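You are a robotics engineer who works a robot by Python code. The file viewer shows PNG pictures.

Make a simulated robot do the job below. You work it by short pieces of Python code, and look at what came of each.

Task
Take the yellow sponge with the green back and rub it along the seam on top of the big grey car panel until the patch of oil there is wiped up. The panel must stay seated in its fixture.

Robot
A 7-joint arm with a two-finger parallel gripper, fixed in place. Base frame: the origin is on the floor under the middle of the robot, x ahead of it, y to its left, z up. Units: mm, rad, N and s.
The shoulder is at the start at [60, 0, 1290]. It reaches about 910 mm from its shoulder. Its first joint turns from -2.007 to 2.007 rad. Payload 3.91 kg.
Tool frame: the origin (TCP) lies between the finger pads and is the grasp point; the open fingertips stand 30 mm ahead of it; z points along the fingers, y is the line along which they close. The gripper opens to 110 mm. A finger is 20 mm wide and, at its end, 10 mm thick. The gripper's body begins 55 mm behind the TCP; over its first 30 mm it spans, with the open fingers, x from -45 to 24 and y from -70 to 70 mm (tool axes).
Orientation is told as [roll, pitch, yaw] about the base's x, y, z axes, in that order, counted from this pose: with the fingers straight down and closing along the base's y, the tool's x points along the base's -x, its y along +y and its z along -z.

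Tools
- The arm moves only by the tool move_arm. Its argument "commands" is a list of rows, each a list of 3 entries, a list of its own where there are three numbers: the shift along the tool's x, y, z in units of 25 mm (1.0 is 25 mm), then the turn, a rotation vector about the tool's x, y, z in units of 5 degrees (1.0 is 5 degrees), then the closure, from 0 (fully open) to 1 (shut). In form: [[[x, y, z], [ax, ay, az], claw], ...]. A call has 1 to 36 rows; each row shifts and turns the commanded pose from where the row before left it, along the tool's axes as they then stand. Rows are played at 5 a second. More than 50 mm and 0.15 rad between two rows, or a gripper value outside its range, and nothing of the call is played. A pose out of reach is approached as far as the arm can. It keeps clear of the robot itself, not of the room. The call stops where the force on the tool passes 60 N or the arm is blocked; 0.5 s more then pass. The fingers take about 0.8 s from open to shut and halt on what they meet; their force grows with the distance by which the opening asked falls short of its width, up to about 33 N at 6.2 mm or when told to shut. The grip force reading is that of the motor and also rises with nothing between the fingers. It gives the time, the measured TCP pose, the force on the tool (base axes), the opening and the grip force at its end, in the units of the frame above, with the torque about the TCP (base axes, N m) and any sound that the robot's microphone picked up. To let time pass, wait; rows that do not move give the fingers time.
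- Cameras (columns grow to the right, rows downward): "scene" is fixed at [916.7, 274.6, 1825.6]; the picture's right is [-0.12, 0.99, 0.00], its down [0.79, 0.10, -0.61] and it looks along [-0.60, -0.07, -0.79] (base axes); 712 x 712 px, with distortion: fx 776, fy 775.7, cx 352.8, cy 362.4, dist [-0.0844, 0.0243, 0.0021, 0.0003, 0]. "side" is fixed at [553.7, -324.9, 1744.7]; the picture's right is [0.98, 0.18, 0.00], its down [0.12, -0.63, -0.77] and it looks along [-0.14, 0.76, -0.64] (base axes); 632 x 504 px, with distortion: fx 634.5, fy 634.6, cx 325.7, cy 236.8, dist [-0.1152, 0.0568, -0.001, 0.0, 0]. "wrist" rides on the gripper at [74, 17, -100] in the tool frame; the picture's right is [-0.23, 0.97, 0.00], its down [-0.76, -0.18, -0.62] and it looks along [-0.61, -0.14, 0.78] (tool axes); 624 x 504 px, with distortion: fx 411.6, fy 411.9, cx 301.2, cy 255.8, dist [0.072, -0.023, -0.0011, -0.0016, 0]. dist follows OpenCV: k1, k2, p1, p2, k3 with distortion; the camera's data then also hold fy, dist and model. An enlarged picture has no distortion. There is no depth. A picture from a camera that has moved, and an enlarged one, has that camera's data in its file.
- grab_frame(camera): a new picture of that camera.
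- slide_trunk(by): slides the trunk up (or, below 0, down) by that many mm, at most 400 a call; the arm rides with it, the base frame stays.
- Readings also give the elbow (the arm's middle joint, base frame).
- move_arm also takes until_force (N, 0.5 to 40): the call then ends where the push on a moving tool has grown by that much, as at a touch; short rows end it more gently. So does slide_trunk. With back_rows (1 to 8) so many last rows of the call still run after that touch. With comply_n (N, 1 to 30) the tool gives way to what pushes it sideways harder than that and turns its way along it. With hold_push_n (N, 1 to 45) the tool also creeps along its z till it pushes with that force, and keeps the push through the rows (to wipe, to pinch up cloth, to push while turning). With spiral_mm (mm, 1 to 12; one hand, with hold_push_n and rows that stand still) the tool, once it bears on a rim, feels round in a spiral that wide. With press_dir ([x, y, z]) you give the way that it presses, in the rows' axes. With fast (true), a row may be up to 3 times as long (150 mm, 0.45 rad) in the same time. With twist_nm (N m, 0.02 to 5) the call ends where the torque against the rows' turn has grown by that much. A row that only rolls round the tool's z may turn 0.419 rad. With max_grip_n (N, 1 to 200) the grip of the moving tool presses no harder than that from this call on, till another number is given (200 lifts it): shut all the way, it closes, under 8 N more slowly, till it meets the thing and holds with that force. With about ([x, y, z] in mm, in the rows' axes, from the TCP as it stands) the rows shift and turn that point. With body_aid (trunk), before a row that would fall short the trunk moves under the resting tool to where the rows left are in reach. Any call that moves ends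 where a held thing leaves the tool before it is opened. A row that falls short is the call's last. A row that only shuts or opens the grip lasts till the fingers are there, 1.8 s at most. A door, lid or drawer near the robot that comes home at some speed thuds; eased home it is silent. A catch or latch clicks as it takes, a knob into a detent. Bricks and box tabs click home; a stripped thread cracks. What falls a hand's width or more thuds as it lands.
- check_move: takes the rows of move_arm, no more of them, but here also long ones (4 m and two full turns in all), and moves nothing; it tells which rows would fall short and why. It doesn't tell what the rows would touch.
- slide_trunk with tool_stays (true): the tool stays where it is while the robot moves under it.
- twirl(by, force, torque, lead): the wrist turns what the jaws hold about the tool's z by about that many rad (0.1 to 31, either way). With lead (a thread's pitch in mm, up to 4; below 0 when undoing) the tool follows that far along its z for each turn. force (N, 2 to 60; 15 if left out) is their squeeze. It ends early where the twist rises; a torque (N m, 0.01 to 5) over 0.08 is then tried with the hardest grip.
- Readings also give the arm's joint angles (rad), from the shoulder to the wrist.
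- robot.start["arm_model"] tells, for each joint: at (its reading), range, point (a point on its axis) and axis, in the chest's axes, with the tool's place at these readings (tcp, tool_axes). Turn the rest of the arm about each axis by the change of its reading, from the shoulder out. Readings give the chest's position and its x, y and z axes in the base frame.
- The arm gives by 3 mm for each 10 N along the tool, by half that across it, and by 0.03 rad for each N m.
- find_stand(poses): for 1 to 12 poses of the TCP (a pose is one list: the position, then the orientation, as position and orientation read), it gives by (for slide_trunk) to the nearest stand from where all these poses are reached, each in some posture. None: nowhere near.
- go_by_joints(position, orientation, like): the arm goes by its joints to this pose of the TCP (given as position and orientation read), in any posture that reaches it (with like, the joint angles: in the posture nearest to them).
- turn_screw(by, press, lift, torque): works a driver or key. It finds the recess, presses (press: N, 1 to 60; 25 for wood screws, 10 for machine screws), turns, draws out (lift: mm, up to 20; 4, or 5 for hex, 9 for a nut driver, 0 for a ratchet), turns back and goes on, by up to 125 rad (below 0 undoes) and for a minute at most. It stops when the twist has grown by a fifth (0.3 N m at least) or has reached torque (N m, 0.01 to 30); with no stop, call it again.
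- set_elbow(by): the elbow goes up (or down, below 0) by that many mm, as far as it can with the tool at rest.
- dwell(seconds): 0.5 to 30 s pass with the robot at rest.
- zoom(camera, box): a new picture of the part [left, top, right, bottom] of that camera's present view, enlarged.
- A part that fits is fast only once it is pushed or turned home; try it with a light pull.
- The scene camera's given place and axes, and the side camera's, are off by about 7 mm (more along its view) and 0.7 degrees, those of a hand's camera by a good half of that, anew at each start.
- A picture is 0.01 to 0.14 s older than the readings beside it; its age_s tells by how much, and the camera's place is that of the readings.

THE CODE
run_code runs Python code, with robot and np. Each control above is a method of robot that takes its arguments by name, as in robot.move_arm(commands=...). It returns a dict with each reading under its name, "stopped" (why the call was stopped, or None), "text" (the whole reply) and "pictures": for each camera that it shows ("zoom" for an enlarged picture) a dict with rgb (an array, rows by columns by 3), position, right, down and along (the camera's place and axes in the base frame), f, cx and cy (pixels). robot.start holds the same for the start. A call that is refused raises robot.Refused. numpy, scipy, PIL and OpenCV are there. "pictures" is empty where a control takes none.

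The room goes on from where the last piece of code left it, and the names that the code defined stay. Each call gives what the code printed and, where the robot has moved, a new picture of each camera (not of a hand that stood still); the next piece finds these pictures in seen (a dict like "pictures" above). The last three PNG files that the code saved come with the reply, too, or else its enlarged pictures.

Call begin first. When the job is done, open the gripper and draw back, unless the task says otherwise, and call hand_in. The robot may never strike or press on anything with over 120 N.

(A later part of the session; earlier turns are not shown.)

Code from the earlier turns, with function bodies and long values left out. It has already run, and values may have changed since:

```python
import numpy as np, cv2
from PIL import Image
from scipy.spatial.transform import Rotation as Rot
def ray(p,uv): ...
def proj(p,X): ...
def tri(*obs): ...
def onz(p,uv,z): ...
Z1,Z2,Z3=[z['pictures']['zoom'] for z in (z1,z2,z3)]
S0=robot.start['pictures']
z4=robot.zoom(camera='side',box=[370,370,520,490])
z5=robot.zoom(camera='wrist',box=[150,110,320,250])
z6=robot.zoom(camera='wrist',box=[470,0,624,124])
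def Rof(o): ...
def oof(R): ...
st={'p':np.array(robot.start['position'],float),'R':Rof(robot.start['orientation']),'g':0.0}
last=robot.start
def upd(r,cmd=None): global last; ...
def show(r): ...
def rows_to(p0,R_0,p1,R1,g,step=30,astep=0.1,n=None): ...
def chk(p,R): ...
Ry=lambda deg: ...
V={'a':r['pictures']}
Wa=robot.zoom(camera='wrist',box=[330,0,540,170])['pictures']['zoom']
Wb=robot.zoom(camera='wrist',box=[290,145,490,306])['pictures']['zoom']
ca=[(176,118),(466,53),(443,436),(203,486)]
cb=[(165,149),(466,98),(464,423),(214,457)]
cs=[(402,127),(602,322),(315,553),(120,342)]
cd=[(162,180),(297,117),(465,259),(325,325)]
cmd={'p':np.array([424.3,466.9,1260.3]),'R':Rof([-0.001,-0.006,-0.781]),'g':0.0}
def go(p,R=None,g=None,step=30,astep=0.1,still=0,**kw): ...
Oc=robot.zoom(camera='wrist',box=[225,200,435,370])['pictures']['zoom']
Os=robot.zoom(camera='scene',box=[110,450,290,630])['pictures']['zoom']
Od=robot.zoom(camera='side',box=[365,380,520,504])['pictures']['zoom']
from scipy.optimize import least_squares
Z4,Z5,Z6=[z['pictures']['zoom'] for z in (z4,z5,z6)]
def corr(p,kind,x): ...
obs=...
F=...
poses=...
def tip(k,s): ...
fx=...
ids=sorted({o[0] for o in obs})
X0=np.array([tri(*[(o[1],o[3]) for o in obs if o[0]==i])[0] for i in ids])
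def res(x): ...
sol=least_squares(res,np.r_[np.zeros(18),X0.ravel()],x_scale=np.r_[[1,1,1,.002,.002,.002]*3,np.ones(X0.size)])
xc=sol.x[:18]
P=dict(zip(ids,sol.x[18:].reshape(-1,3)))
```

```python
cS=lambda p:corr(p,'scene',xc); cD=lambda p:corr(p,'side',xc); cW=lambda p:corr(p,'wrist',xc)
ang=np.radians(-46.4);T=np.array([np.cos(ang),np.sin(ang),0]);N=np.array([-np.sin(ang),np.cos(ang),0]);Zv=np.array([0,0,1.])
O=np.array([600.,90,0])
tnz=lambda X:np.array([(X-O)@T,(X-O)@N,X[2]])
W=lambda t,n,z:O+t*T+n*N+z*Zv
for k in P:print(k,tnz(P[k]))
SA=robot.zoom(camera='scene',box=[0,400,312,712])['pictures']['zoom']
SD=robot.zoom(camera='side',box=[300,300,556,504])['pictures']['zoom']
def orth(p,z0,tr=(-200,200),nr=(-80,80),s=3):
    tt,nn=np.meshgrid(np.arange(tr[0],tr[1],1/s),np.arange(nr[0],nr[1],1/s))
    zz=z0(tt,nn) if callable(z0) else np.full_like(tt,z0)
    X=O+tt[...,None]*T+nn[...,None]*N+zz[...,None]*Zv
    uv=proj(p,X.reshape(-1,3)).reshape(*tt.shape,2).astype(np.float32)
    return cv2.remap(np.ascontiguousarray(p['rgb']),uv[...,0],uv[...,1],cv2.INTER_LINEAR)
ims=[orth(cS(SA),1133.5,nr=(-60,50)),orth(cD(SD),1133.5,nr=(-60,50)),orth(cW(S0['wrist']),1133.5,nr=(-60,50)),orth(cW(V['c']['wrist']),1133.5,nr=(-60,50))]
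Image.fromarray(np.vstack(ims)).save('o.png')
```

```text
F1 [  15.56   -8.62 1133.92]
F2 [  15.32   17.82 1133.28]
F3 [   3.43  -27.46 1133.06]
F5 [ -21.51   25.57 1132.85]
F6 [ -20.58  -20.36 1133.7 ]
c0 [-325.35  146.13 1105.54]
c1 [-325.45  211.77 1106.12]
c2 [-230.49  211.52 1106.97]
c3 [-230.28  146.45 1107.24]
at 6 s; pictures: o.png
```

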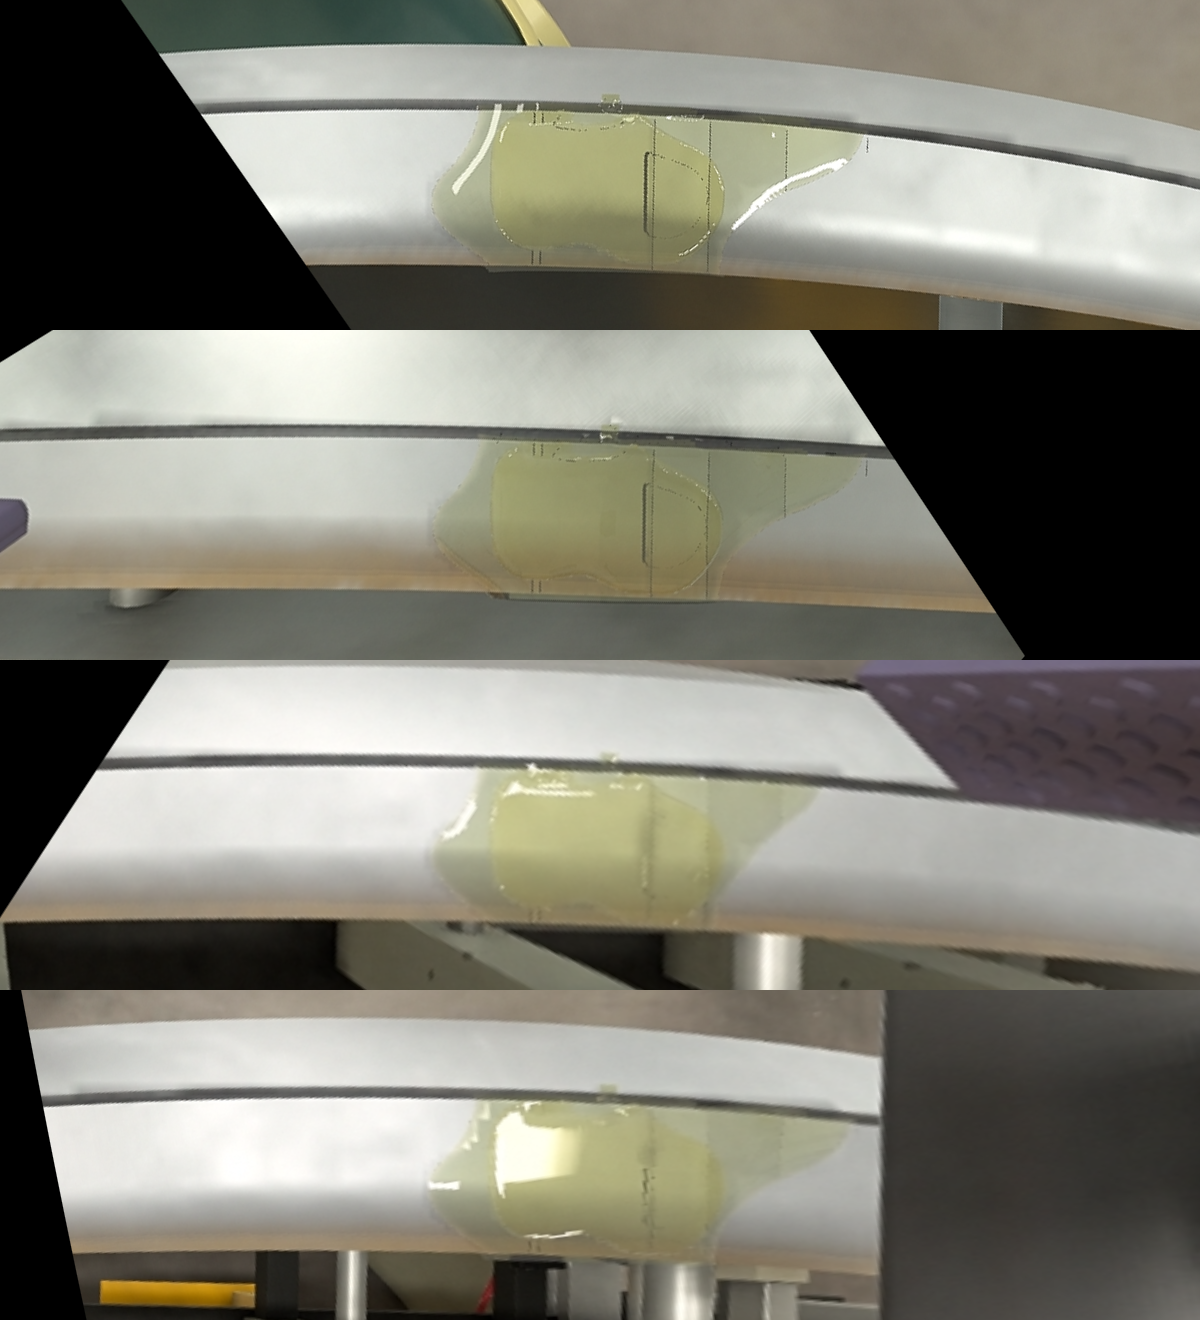

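```python
def seam_pts(p,trange):
    im=orth(p,1133.5,tr=trange,nr=(-40,10),s=4).astype(float).mean(2)
    out=[]
    for j in range(4,im.shape[1]-4,20):
        col=im[:,j-3:j+4].mean(1)
        if col.min()<5: continue
        k=np.argmin(cv2.GaussianBlur(col[:,None],(1,9),0)[:,0])
        lo,hi=max(k-14,0),k+15
        w=np.clip((col[k]+35)-col[lo:hi],0,None)
        kk=(w*np.arange(lo,lo+len(w))).sum()/w.sum()
        out.append(ray(p,proj(p,W(trange[0]+j/4,-40+kk/4,1133.5))[0]))
    return out
R_s=seam_pts(cS(S0['scene']),(-260,190));R_d=seam_pts(cD(S0['side']),(-260,90));R_w=seam_pts(cW(S0['wrist']),(-140,100));R_c=seam_pts(cW(V['c']['wrist']),(-170,80))
def fres(a):
    r=[]
    for o,d in R_s+R_d+R_w+R_c:
        z=1133.5
        for it in range(3):
            X=o+d*(z-o[2])/d[2];t,n,_=tnz(X);z=np.polyval(a[3:],t/100)
        r.append(n-np.polyval(a[:3],t/100))
    return np.array(r)
s2=least_squares(fres,[0,0,-25,0,0,1133],loss='soft_l1',f_scale=0.5);print(s2.x,np.std(s2.fun),np.median(abs(s2.fun)))
for t in range(-200,201,40):print(t,np.polyval(s2.x[:3],t/100),np.polyval(s2.x[3:],t/100))
# sponge thickness: near-left side bottom edge in Z3, plane n=146.3
for uv in [(200,277),(250,322),(290,360)]:
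    o,d=ray(cD(Z3),uv);X=o+d*((146.3-(o-O)@N)/(d@N));print('bottom',tnz(X))
for uv in [(200,227),(250,272),(290,309)]:
    o,d=ray(cD(Z3),uv);X=o+d*((146.3-(o-O)@N)/(d@N));print('green/yellow',tnz(X))
# upper bar
for a,b in [((697,502),(521,67)),((617,575),(564,91))]: print(tnz(tri((cS(S0['scene']),a),(cD(S0['side']),b))[0]))
# rod: assume along T
for uv in [(365,150),(450,211),(540,273),(625,333)]:
    o,d=ray(cD(S0['side']),uv)
    print(uv,[tnz(o+d*((n-(o-O)@N)/(d@N))) for n in (180,240,300,360)])
print(tnz(cS(S0['scene'])['position']),tnz(cD(S0['side'])['position']),tnz(S0['wrist']['position']))
```

```text
[   2.68    4.41  -24.49   -1.94   -0.84 1133.19] 2.7926183617963147 0.2172979081969375
-200 -22.602193271498628 1127.1157355286416
-160 -24.695897519985625 1129.5716390573325
-120 -25.931938157081547 1131.4074434161691
-80 -26.31031518278639 1132.6231486051518
-40 -25.831028597100158 1133.2187546242803
0 -24.494078400022847 1133.194261473555
40 -22.299464591554457 1132.5496691529752
80 -19.247187171694993 1131.2849776625415
120 -15.33724614044445 1129.4001870022537
160 -10.569641497802825 1126.895297172112
200 -4.94437324377013 1123.7703081721158
bottom [-299.35  146.3  1077.08]
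bottom [-269.11  146.3  1077.94]
bottom [-245.69  146.3  1077.69]
green/yellow [-301.3   146.3  1100.36]
green/yellow [-271.43  146.3  1100.74]
green/yellow [-248.33  146.3  1100.59]
[-217.31  298.5  1403.71]
[-145.64  298.81 1399.65]
(365, 150) [array([-376.52,  180.  , 1236.  ]), array([-453.8 ,  240.  , 1175.35]), array([-531.08,  300.  , 1114.7 ]), array([-608.36,  360.  , 1054.05])]
(450, 211) [array([-189.64,  180.  , 1240.58]), array([-244.44,  240.  , 1180.47]), array([-299.25,  300.  , 1120.37]), array([-354.05,  360.  , 1060.27])]
(540, 273) [array([ -36.72,  180.  , 1248.58]), array([ -73.13,  240.  , 1189.44]), array([-109.54,  300.  , 1130.3 ]), array([-145.95,  360.  , 1071.16])]
(625, 333) [array([  80.24,  180.  , 1253.6 ]), array([  57.9 ,  240.  , 1195.06]), array([  35.55,  300.  , 1136.52]), array([  13.21,  360.  , 1077.99])]
[  81.35  352.33 1832.38] [ 266.01 -318.87 1740.3 ] [-203.27  -43.94 1504.7 ]
at 6 s; pictures: none, as the robot has not moved
```

```python
outs=[]
for p in (S0['wrist'],V['b']['wrist']):
    im=((p['rgb']/255.)**0.45*255).astype(np.uint8).copy()
    q=cW(p)
    for n,z,c in [(260,1163,(255,0,0)),(300,1123,(0,255,0)),(340,1083,(0,128,255))]:
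        uv=proj(q,np.array([W(t,n,z+(t+250)*0.03) for t in range(-300,600,30)]))
        for u in uv:
            if abs(u).max()<2000: cv2.circle(im,(int(u[0]),int(u[1])),2,c,-1)
    outs.append(im)
Image.fromarray(np.hstack(outs)).resize((1872,756)).save('o.png')
```

```text
at 6 s; pictures: o.png
```

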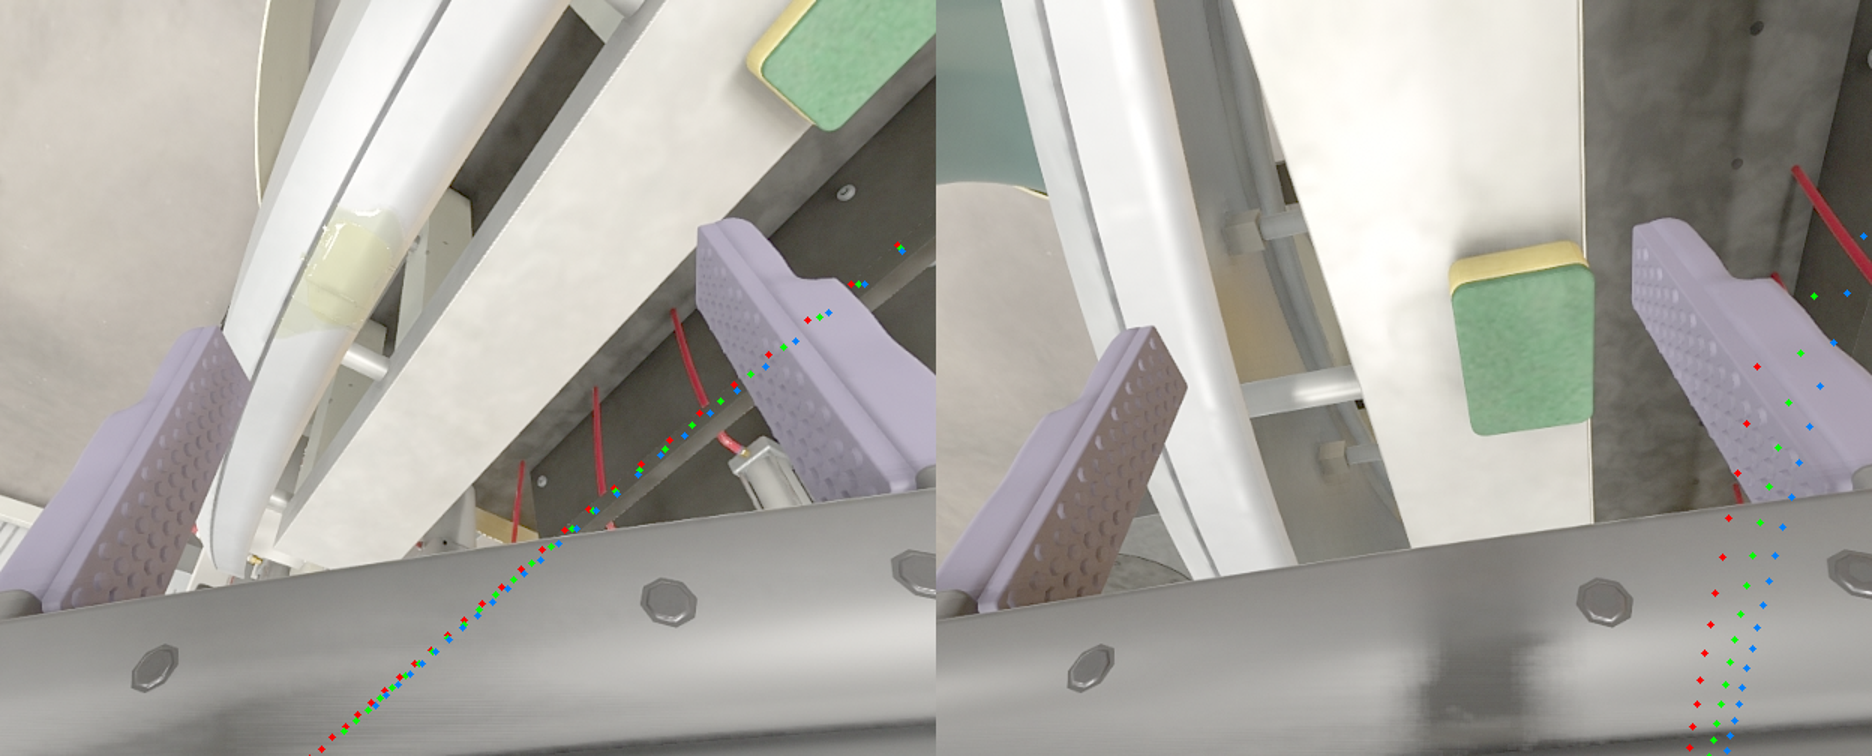

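```python
q=cD(S0['side']);o1,d1=ray(q,(365,150));_,d2=ray(q,(625,333));n1=np.cross(d1,d2);n1/=np.linalg.norm(n1)
q=cW(S0['wrist'])
for uv in [(624,167),(580,200),(500,267),(407,340)]:
    o,d=ray(q,uv);X=o+d*((o1-o)@n1)/(d@n1);print(uv,tnz(X))
print((q['position']-o1)@n1)
outs=[]
for p in (V['a'].get('wrist'),V['b']['wrist'],V['c']['wrist']):
    if p is None: continue
    outs.append(((p['rgb']/255.)**0.45*255).astype(np.uint8))
Image.fromarray(np.hstack(outs)).save('o.png')
zz=robot.zoom(camera='side',box=[400,130,632,360])
```

```text
(624, 167) [-232.08  558.14  878.07]
(580, 200) [-163.47  485.72  950.33]
(500, 267) [ -9.07 495.06 947.3 ]
(407, 340) [ 134.51  380.45 1063.  ]
-31.27365203937456
at 6 s; pictures: o.png
```

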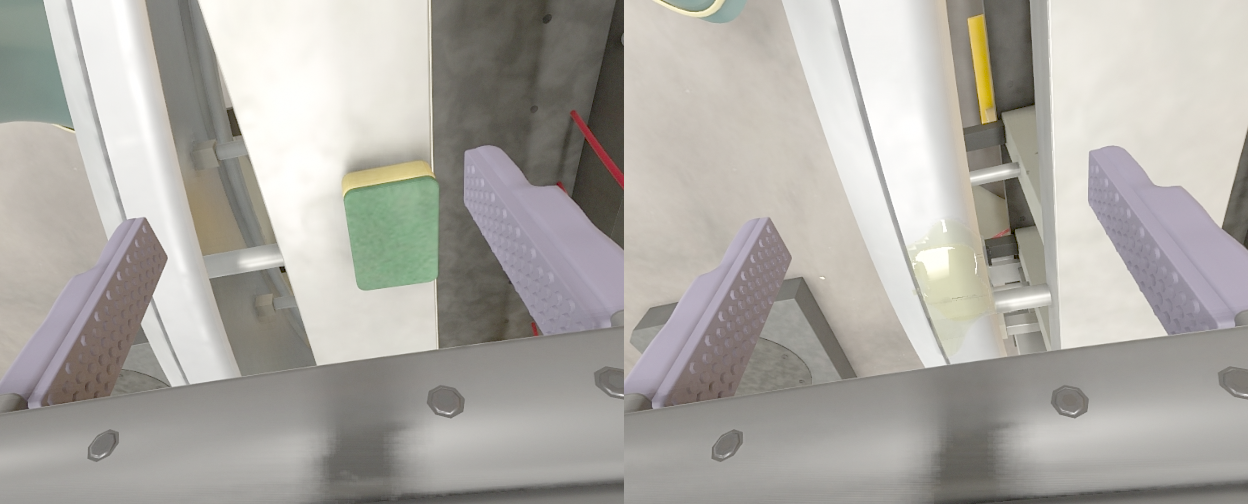

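```python
Rg=Ry(-46.4)
SP=np.mean([P[f'c{i}'] for i in range(4)],0);print(SP)
r=go([SP[0],SP[1],1225],Rg,g=0.12,step=40)
r=go([SP[0],SP[1],1160],Rg,step=25,still=1)
print(r['joint angles'],r['elbow'])
```

```text
[ 537.96  414.66 1106.47]
t 9.0 pos [538.7, 412.5, 1226.0] ori [-0.001, 0.003, -0.812] F [-0.6, 0.5, -0.3] M [0.03, -0.02, -0.03] w 97.2 ff 0.2 stopped None
t 10.6 pos [537.6, 413.9, 1159.5] ori [-0.001, 0.003, -0.812] F [0.5, 0.2, 0.1] M [0.01, 0.02, 0.0] w 97.2 ff 0.1 stopped None
[-0.794, 0.97, -0.168, 1.101, 0.157, 1.084, 1.436] [301.8, 238.1, 1479.9]
at 11 s; pictures: scene, wrist, side
```

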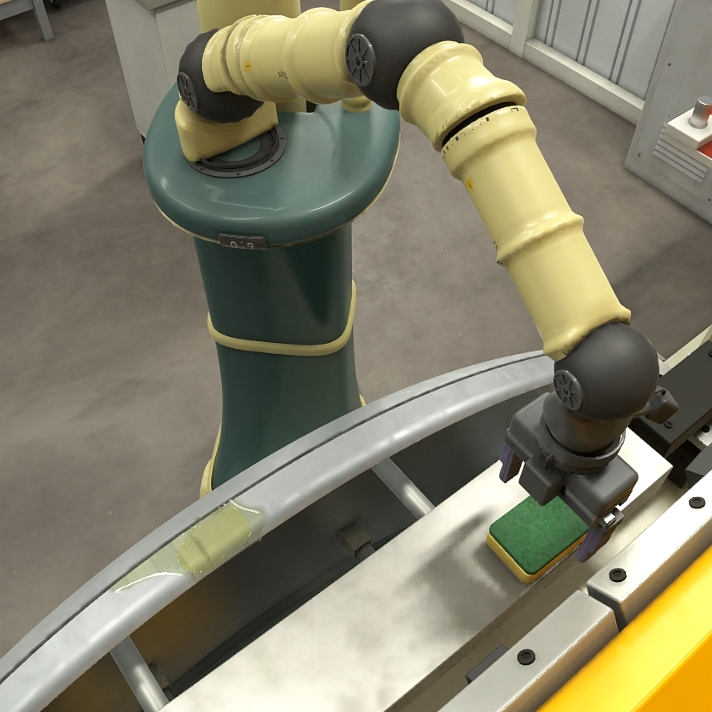

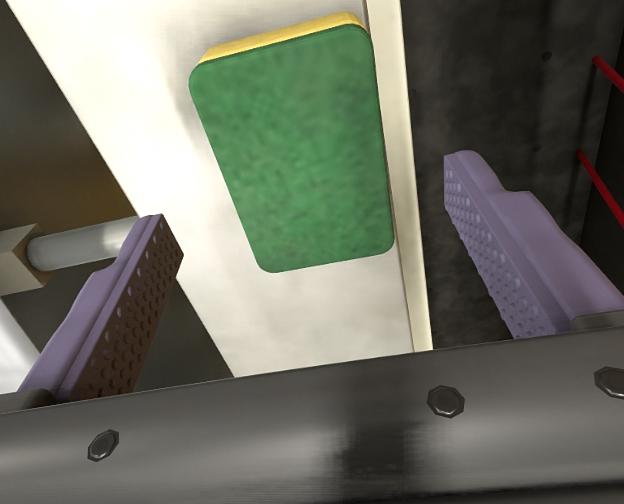

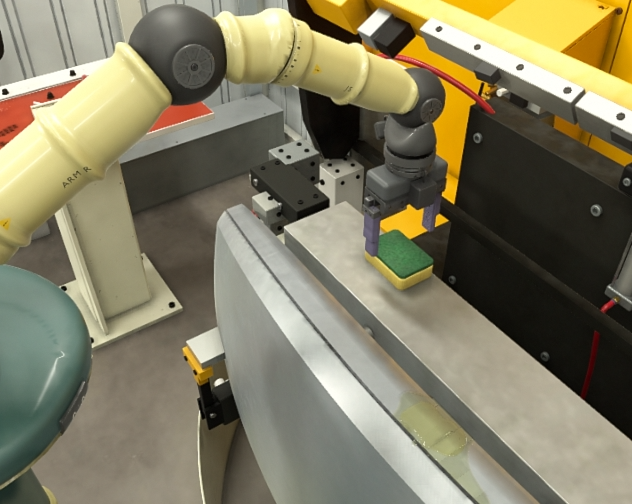

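```python
p=cW(seen['wrist']);Cs=np.array([P[f'c{i}'] for i in range(4)])
im=cv2.resize(seen['wrist']['rgb'],None,fx=2,fy=2,interpolation=cv2.INTER_CUBIC)
uv=proj(p,Cs);print(uv)
cv2.polylines(im,[(uv*2+.5).astype(np.int32)],True,(255,0,0),1)
for s in(-1,1):
    q=np.array([st['p']+st['R']@np.array([x,s*48.6,z]) for x,z in[(-10,30),(10,30),(10,-10),(-10,-10)]])
    cv2.polylines(im,[(proj(p,q)*2+.5).astype(np.int32)],True,(0,255,255),1)
Image.fromarray(im).save('o.png')
```

```text
[[186.49  73.27]
 [373.26  24.37]
 [397.25 250.97]
 [264.35 275.74]]
at 11 s; pictures: o.png
```

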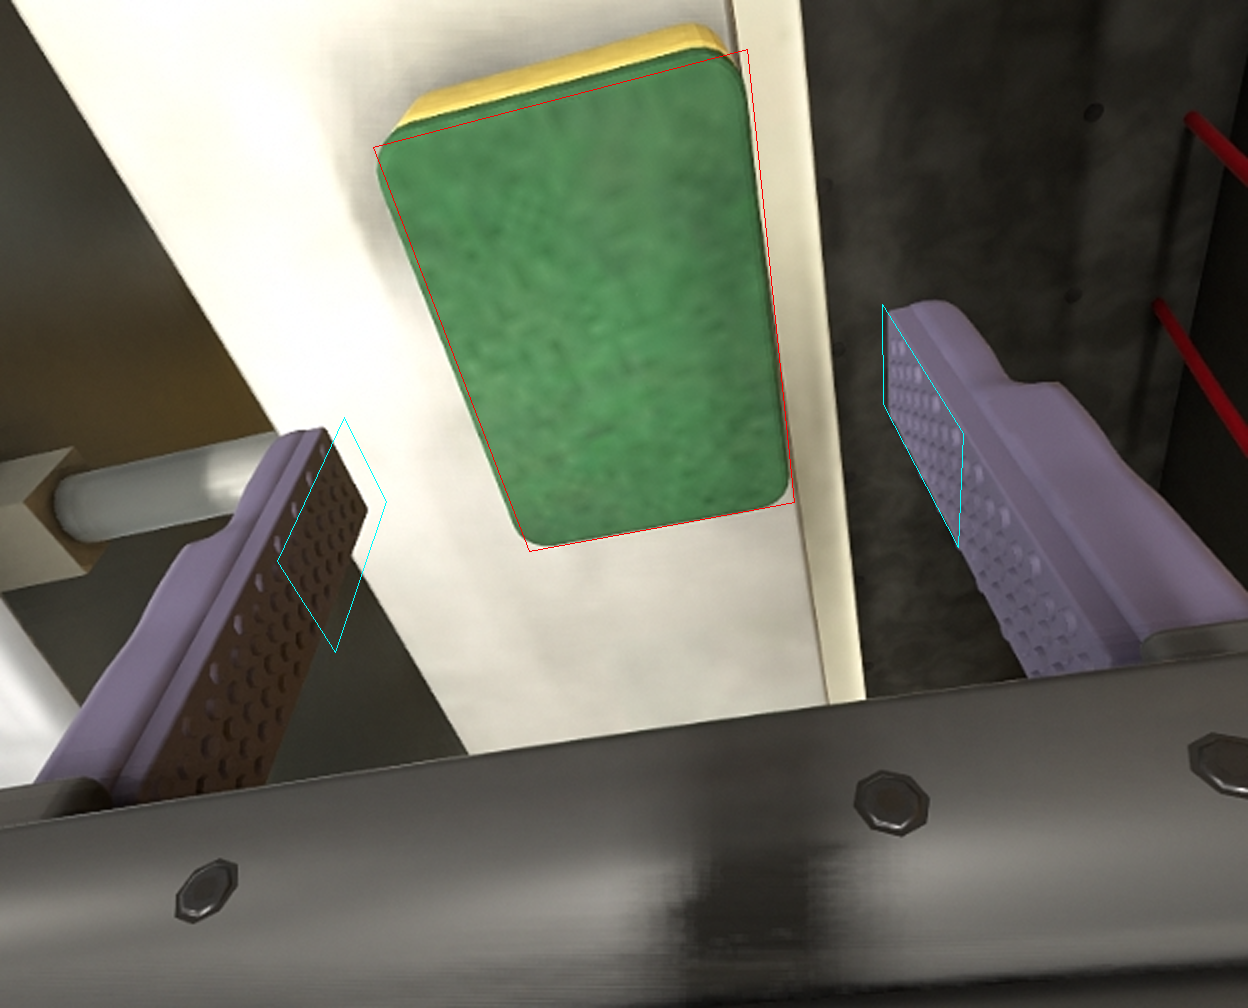

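```python
r=go([SP[0],SP[1]+0.5,1117],Rg,step=10,until_force=6)
if not r['stopped']:
    cmd['g']=1.0
    r=robot.move_arm(commands=[[[0,0,0],[0,0,0],1.0]],max_grip_n=18);upd(r);show(r)
    print(r['text'])
```

```text
t 12.7 pos [538.8, 415.7, 1117.9] ori [-0.003, 0.003, -0.812] F [-0.3, -1.0, 0.1] M [0.0, 0.0, -0.01] w 97.2 ff 0.1 stopped None
t 16.5 pos [538.3, 417.5, 1119.4] ori [0.002, 0.001, -0.812] F [0.1, 0.0, 2.9] M [-0.02, 0.02, -0.01] w 32.0 ff 10.8 stopped None
time: 16.5
position: [538.3, 417.5, 1119.4]
orientation: [0.002, 0.001, -0.812]
ft_force: [0.1, 0.0, 2.9]
mean force: [0.13, -0.15, 1.29]
moment: [-0.02, 0.02, -0.01]
width: 32.0
finger_force: 10.8
joint angles: [-0.792, 1.03, -0.162, 1.117, 0.164, 1.007, 1.431]
elbow: [313.1, 247.3, 1458.1]
joints allow a turn about the tool's z of: [1.92, -5.061]
trunk travel left (down, up): [-875.0, 115.0]
chest position: [-0.7, 0.2, 1290.2]
chest axes: [[1.0, 0.0, 0.0001], [0.0, 1.0, 0.0001], [-0.0001, -0.0001, 1.0]]
at 17 s; pictures: scene, wrist, side
```

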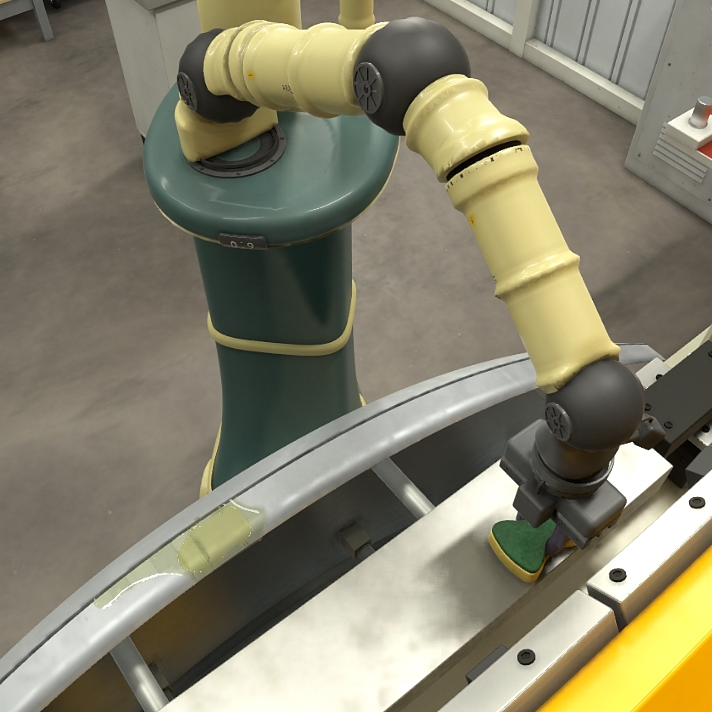

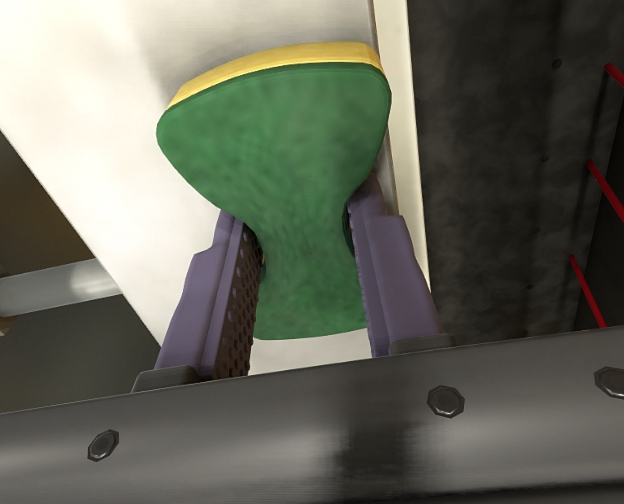

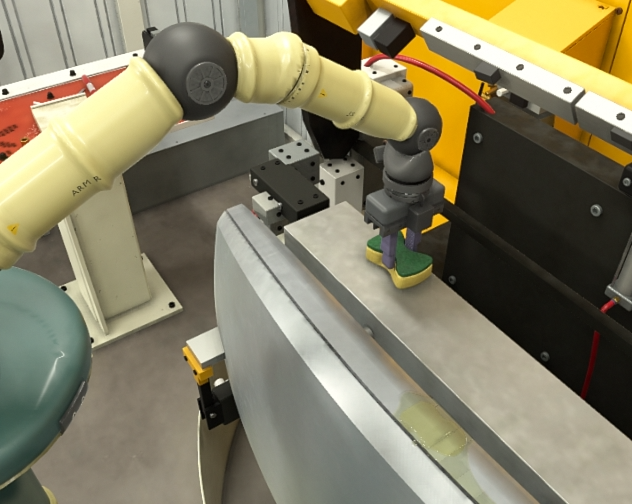

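```python
za=robot.zoom(camera='side',box=[345,205,455,305])
cmd['g']=0.62
r=robot.move_arm(commands=[[[0,0,0],[0,0,0],0.62]]);upd(r);show(r)
zb=robot.zoom(camera='side',box=[345,205,455,305])
zc=robot.zoom(camera='scene',box=[470,480,610,620])
```

```text
t 17.3 pos [538.4, 417.5, 1119.0] ori [0.0, 0.001, -0.812] F [0.6, -0.2, 1.4] M [-0.03, 0.03, 0.0] w 42.8 ff 7.3 stopped None
at 17 s; pictures: scene, wrist, side, 035_zoom.png, 037_zoom.png, 038_zoom.png
```

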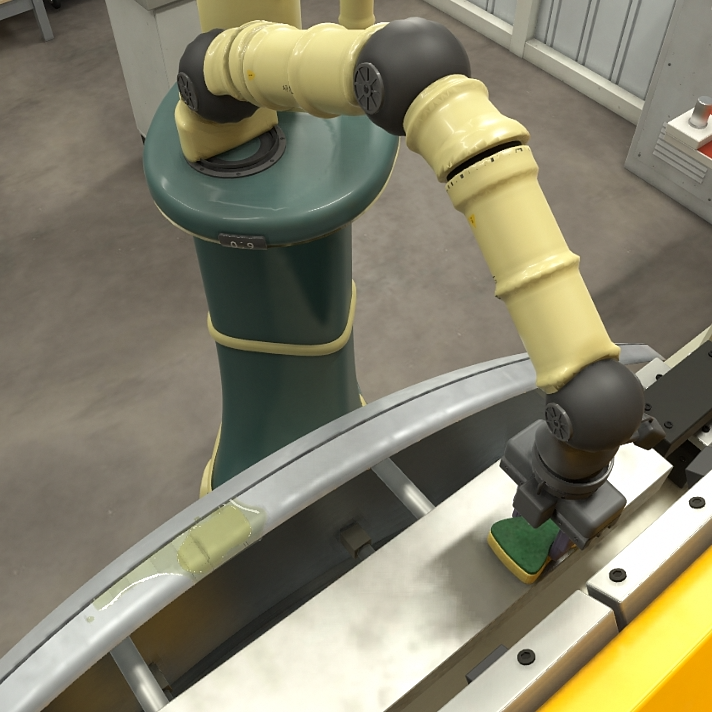

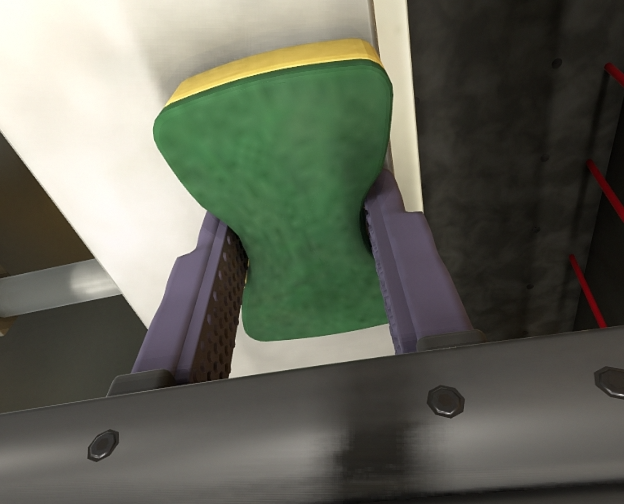

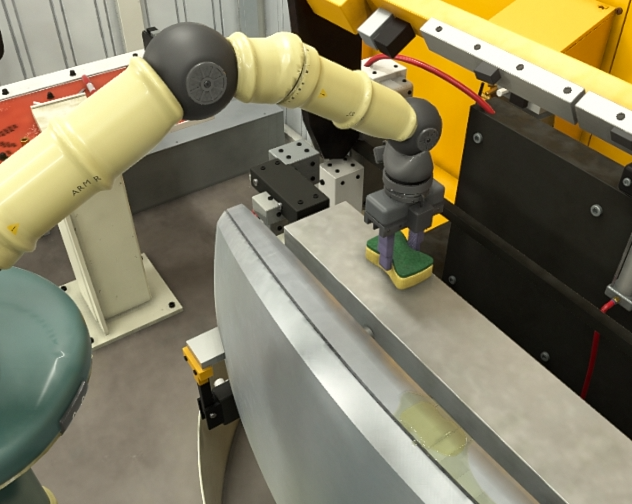

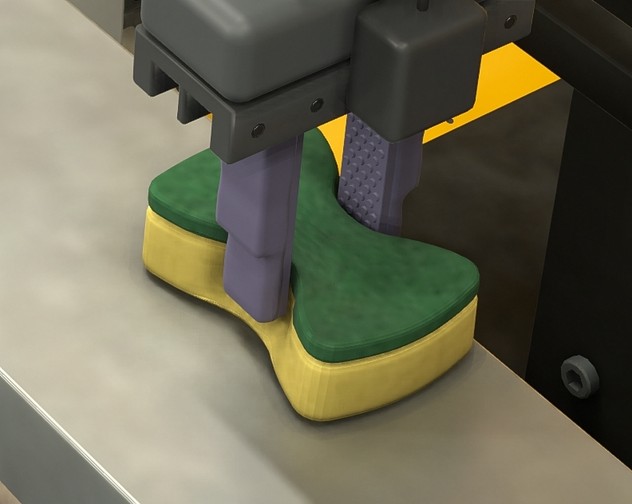

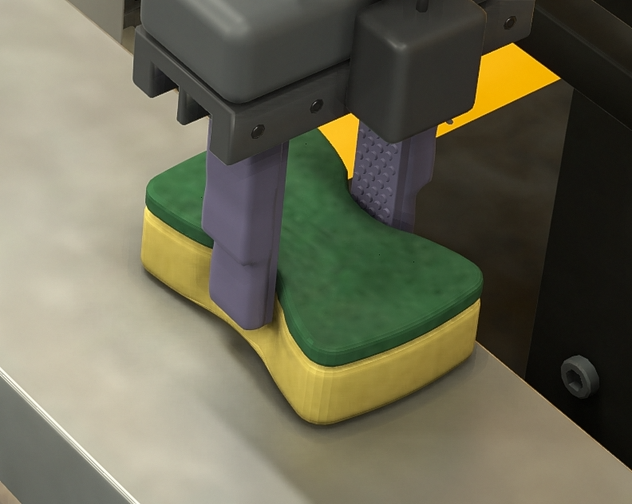

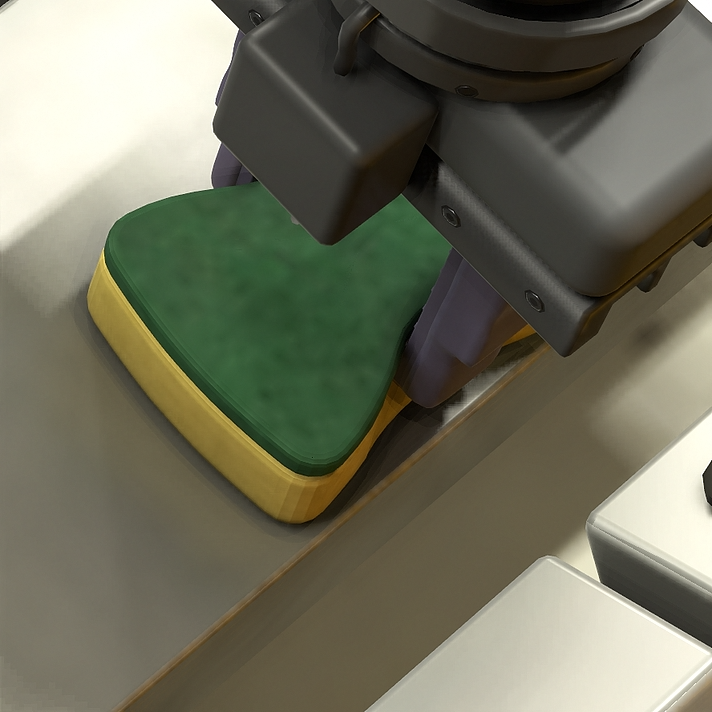

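```python
an,az=s2.x[:3],s2.x[3:]
ns=lambda t:np.polyval(an,t/100); zs=lambda t:np.polyval(az,t/100)
def onstrip(p,uv):
    z=1130
    for i in range(5):
        X=tnz(onz(p,uv,z));z=zs(X[0])
    return X[0],X[1]-ns(X[0]),z
print(onstrip(cS(seen['scene']),(89,619)),onstrip(cS(seen['scene']),(264,513)))
def pose(t,h,dn=25.5,roll=0):
    # h: TCP height over the strip, along its normal
    e=W(t+1,ns(t+1),zs(t+1))-W(t-1,ns(t-1),zs(t-1));e/=np.linalg.norm(e)
    y=np.cross(Zv,e);y/=np.linalg.norm(y);up=np.cross(e,y)
    R=np.stack([-e,y,-up],1)@Rot.from_rotvec([roll,0,0]).as_matrix()
    return W(t,ns(t),zs(t))+dn*y-h*R[:,2],R
def path(ps,g=None,still=0,**kw):
    if g is not None: cmd['g']=g
    rows=[];p0,R_=cmd['p'],cmd['R']
    for p,R in ps:
        rows+=rows_to(p0,R_,np.array(p,float),R,cmd['g'],step=45,astep=0.12);p0,R_=np.array(p,float),R
    rows+=[[[0,0,0],[0,0,0],cmd['g']]]*still
    r=robot.move_arm(commands=rows,**kw);upd(r);show(r)
    if r['stopped']: cmd['p']=st['p'].copy();cmd['R']=st['R'].copy()
    else: cmd['p']=p0;cmd['R']=R_
    return r
pt,Rt=pose(205,70);print(pt,oof(Rt));
rr=robot.check_move(commands=rows_to(cmd['p'],cmd['R'],pt,Rt,cmd['g']));print(rr['text'])
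p0=cmd['p'].copy()
r=path([(p0+[0,0,15],Rg),(p0+[0,0,55],Rg),(p0+[-5,-10,95],Rg),(pt+[0,0,15],Rt),(pt,Rt)])
```

```text
(np.float64(136.3937555066016), np.float64(13.448512004511967), np.float64(1128.4485654906716)) (np.float64(-53.862618712425366), np.float64(34.25131936985032), np.float64(1133.082551306269))
[ 758.71  -44.84 1193.07] [ 0.    0.09 -0.66]
would fall short: row 17, 18 (row 17: the arm is stretched; short by 11.0 mm and 0.0 rad; no clear posture reaches the last pose from here; it does with the tool turned by [0.07, -0.524, -0.035] rad about the base axes; with body_aid the robot looks for a place from which the rows are in reach)
t 21.1 pos [739.6, -12.0, 1210.3] ori [-0.001, 0.079, -0.67] F [0.5, -0.2, -0.4] M [0.01, -0.01, 0.03] w 42.6 ff 6.6 stopped None
at 21 s; pictures: scene, wrist, side
```

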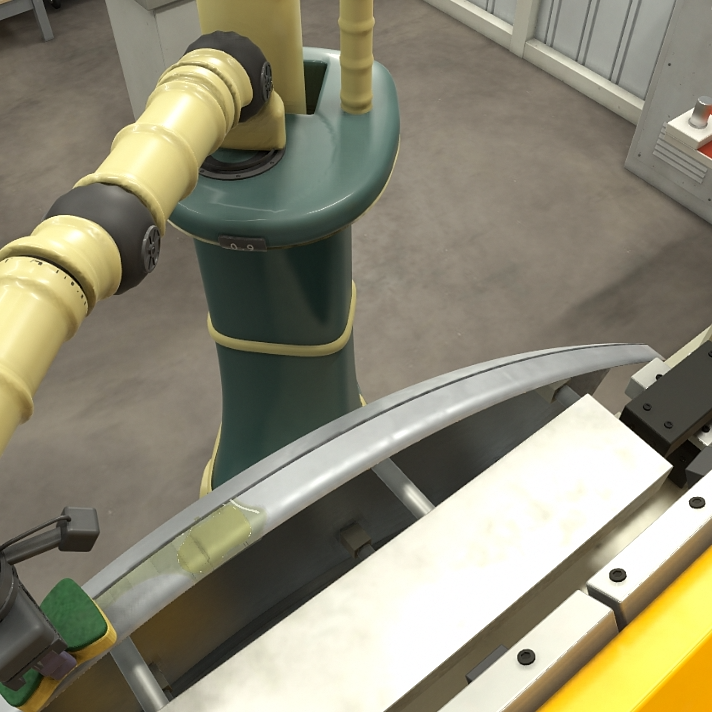

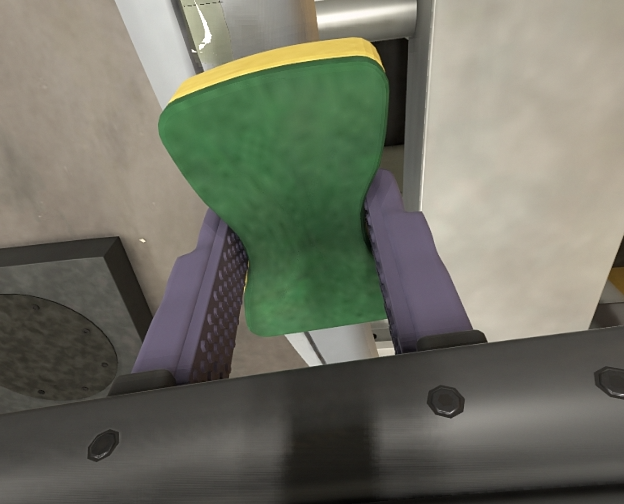

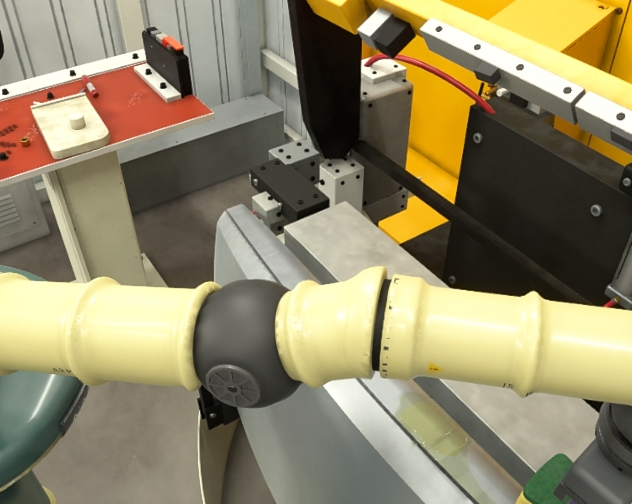

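```python
print(r['text']);print(tnz(st['p']))
cmd['p']=st['p'].copy();cmd['R']=st['R'].copy()
for t in (150,160,170,180):
    pt,Rt=pose(t,41);print(t,pt,robot.check_move(commands=rows_to(cmd['p'],cmd['R'],pt,Rt,cmd['g']))['text'])
```

```text
time: 21.1
position: [739.6, -12.0, 1210.3]
orientation: [-0.001, 0.079, -0.67]
ft_force: [0.5, -0.2, -0.4]
moment: [0.01, -0.01, 0.03]
width: 42.6
finger_force: 6.6
joint angles: [0.023, 1.278, -0.084, 0.251, 0.127, 1.676, 0.628]
elbow: [441.2, -15.4, 1364.7]
out of reach, approached as far as the arm can: row 15 (row 15: the arm is stretched; short by 39.0 mm and 0.017 rad)
joints allow a turn about the tool's z of: [2.443, -3.665]
trunk travel left (down, up): [-875.0, 115.0]
chest position: [0.6, 0.1, 1286.6]
chest axes: [[1.0, 0.0, -0.0006], [0.0, 1.0, 0.0002], [0.0006, -0.0002, 1.0]]
[ 170.14   30.75 1210.3 ]
150 [ 713.11   -8.77 1168.49] every row is in reach
160 [ 720.95  -15.13 1167.8 ] every row is in reach
170 [ 728.83  -21.46 1167.06] every row is in reach
180 [ 736.75  -27.75 1166.29] every row is in reach
at 21 s; pictures: scene, wrist, side
```

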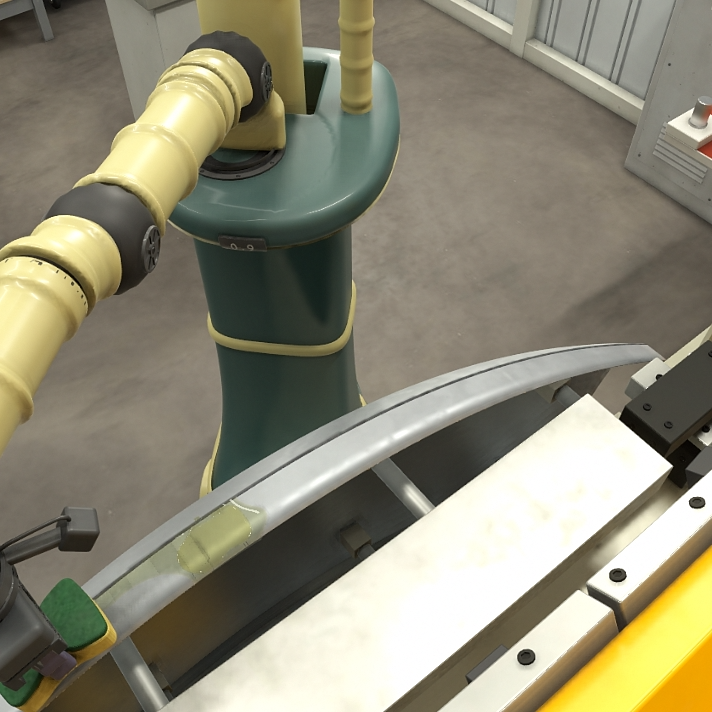

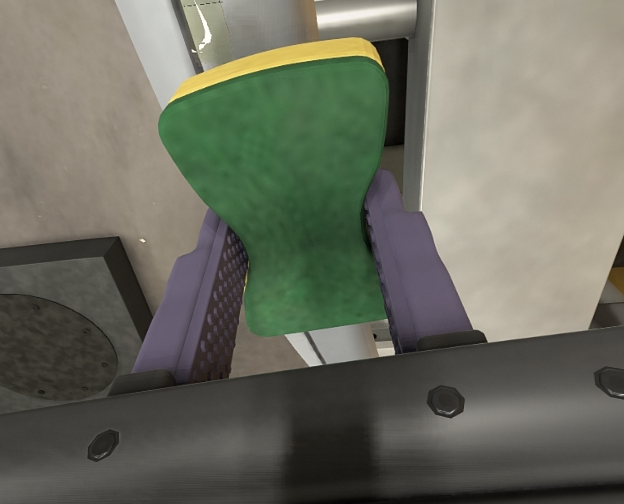

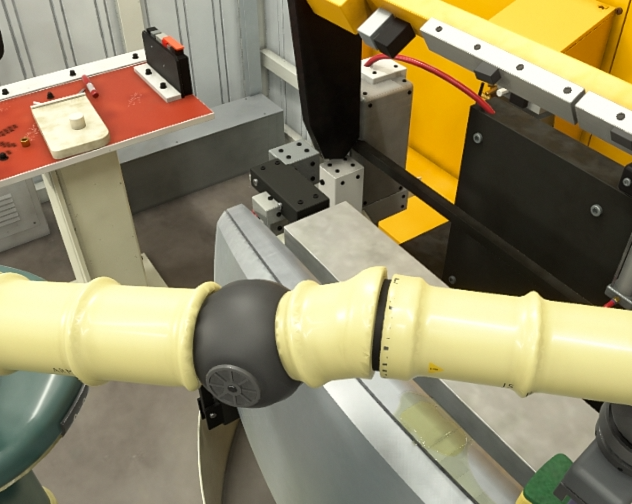

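```python
def rel(r=None):
    X=tnz(st['p']);t=X[0]
    for i in range(3):
        p,R=pose(t,0,0);d=R.T@(st['p']-p);t-=d[0]
    f=R.T@np.array(last.get('mean force',last['ft_force']))
    print('t %.1f dn %.1f h %.1f  Ftool %s'%(t,d[1],-d[2],f));return t,d[1],-d[2]
r=path([pose(165,65),pose(165,50)]);rel()
r=path([pose(165,h) for h in (47,44,42,40,38,36)],until_force=4);rel()
print(r['text'])
```

```text
t 22.2 pos [727.0, -17.8, 1174.0] ori [0.001, 0.073, -0.675] F [-0.3, 0.6, -0.3] M [-0.01, -0.01, -0.02] w 42.6 ff 5.8 stopped None
t 165.8 dn 27.2 h 47.6  Ftool [0.59 0.28 0.34]
t 24.0 pos [726.5, -14.7, 1165.3] ori [0.001, 0.073, -0.675] F [0.0, 0.8, 2.1] M [0.0, -0.01, 0.01] w 42.9 ff 6.9 stopped stopped in row 6: the force on the tool changed by as much as was asked; the commanded pose now lies on the row's line, as far along as the tool got
t 164.2 dn 29.3 h 38.8  Ftool [ 0.65  0.62 -2.06]
time: 24.0
position: [726.5, -14.7, 1165.3]
orientation: [0.001, 0.073, -0.675]
ft_force: [0.0, 0.8, 2.1]
moment: [0.0, -0.01, 0.01]
width: 42.9
finger_force: 6.9
joint angles: [-0.002, 1.141, -0.131, 0.709, 0.168, 1.356, 0.579]
elbow: [430.8, -3.4, 1418.8]
joints allow a turn about the tool's z of: [2.618, -3.84]
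trunk travel left (down, up): [-876.0, 114.0]
chest position: [-0.3, -0.5, 1289.6]
chest axes: [[1.0, 0.0, 0.0], [0.0, 1.0, 0.0], [0.0, 0.0, 1.0]]
stopped in row 6: the force on the tool changed by as much as was asked; the commanded pose now lies on the row's line, as far along as the tool got
at 24 s; pictures: scene, wrist, side
```

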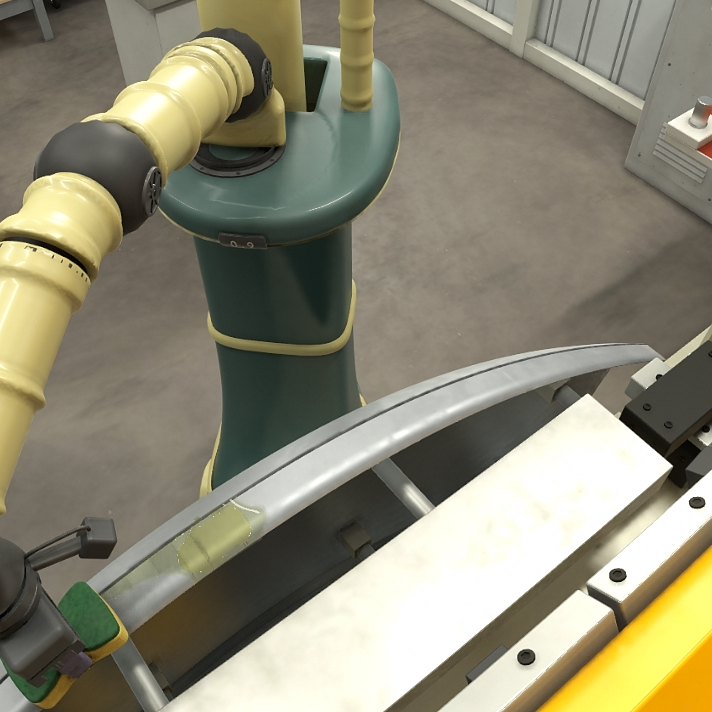

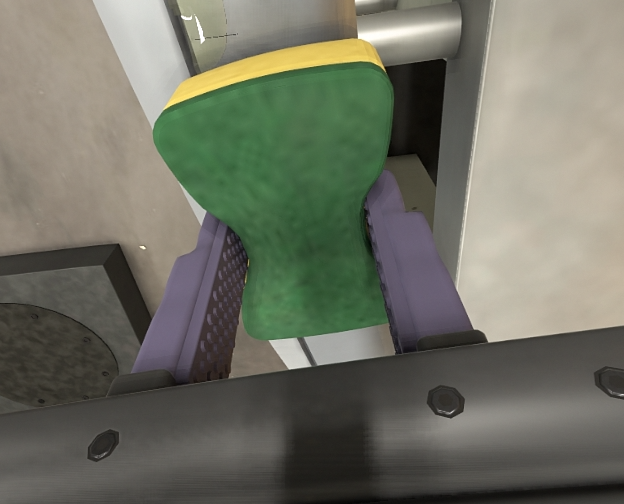

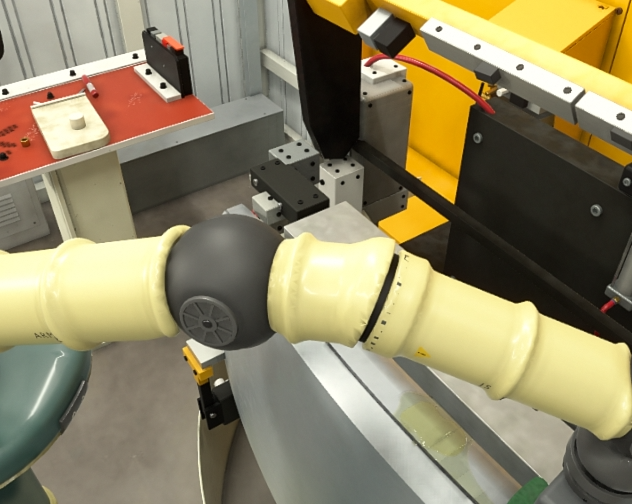

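```python
def wipe(t0,t1,h,dn=24.5,stepmm=7,push=5,still=0,dn0=None):
    n=int(np.ceil(abs(t1-t0)/stepmm));ts=np.linspace(t0,t1,n+1)[1:]
    dns=np.full(n,float(dn))
    if dn0 is not None: dns[:3]=np.linspace(dn0,dn,4)[1:][:n]
    r=path([pose(t,h,d) for t,d in zip(ts,dns)],hold_push_n=push,still=still)
    return r
t,dn,h=rel()
r=wipe(t,80,h,dn0=dn);rel();print(r['text'])
```

```text
t 164.2 dn 29.3 h 38.8  Ftool [ 0.65  0.62 -2.06]
t 27.0 pos [658.5, 32.8, 1167.3] ori [0.003, 0.034, -0.725] F [1.5, -1.2, 6.0] M [-0.03, -0.07, 0.01] w 42.7 ff 7.3 stopped None
t 82.3 dn 21.9 h 36.1  Ftool [-1.68  0.09 -6.07]
time: 27.0
position: [658.5, 32.8, 1167.3]
orientation: [0.003, 0.034, -0.725]
ft_force: [1.5, -1.2, 6.0]
moment: [-0.03, -0.07, 0.01]
width: 42.7
finger_force: 7.3
joint angles: [-0.129, 0.881, -0.154, 1.269, 0.169, 1.026, 0.665]
elbow: [380.1, 34.7, 1510.7]
joints allow a turn about the tool's z of: [2.793, -4.363]
trunk travel left (down, up): [-876.0, 114.0]
chest position: [-0.7, -0.7, 1291.2]
chest axes: [[1.0, 0.0, 0.0001], [0.0, 1.0, 0.0001], [-0.0001, -0.0001, 1.0]]
at 27 s; pictures: scene, wrist, side
```

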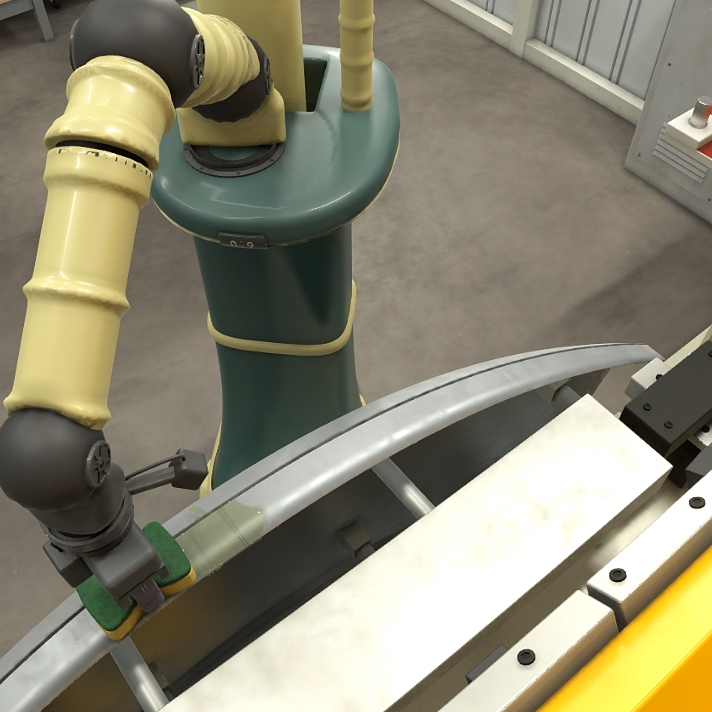

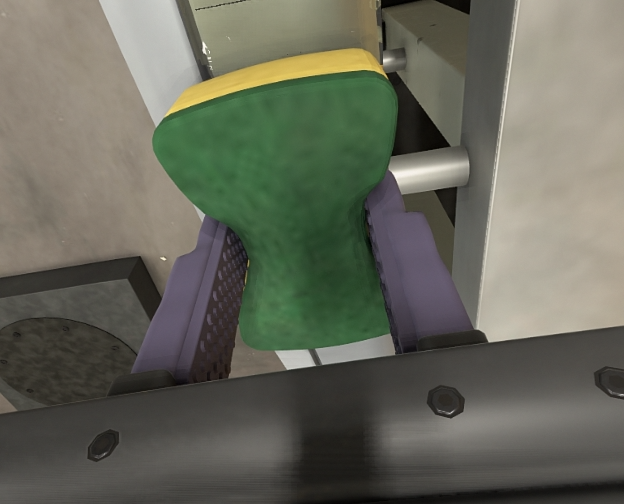

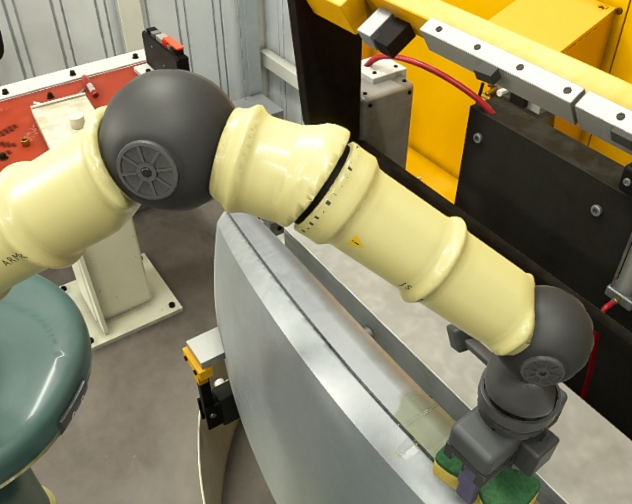

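```python
def look():
    a=robot.zoom(camera='scene',box=[110,450,290,630])['pictures']['zoom']
    b=robot.zoom(camera='side',box=[365,380,520,504])['pictures']['zoom']
    c=robot.zoom(camera='scene',box=[0,532,180,712])['pictures']['zoom']
    return a,b,c
L=look()
```

```text
at 30 s; pictures: 053_zoom.png, 054_zoom.png, 055_zoom.png
```

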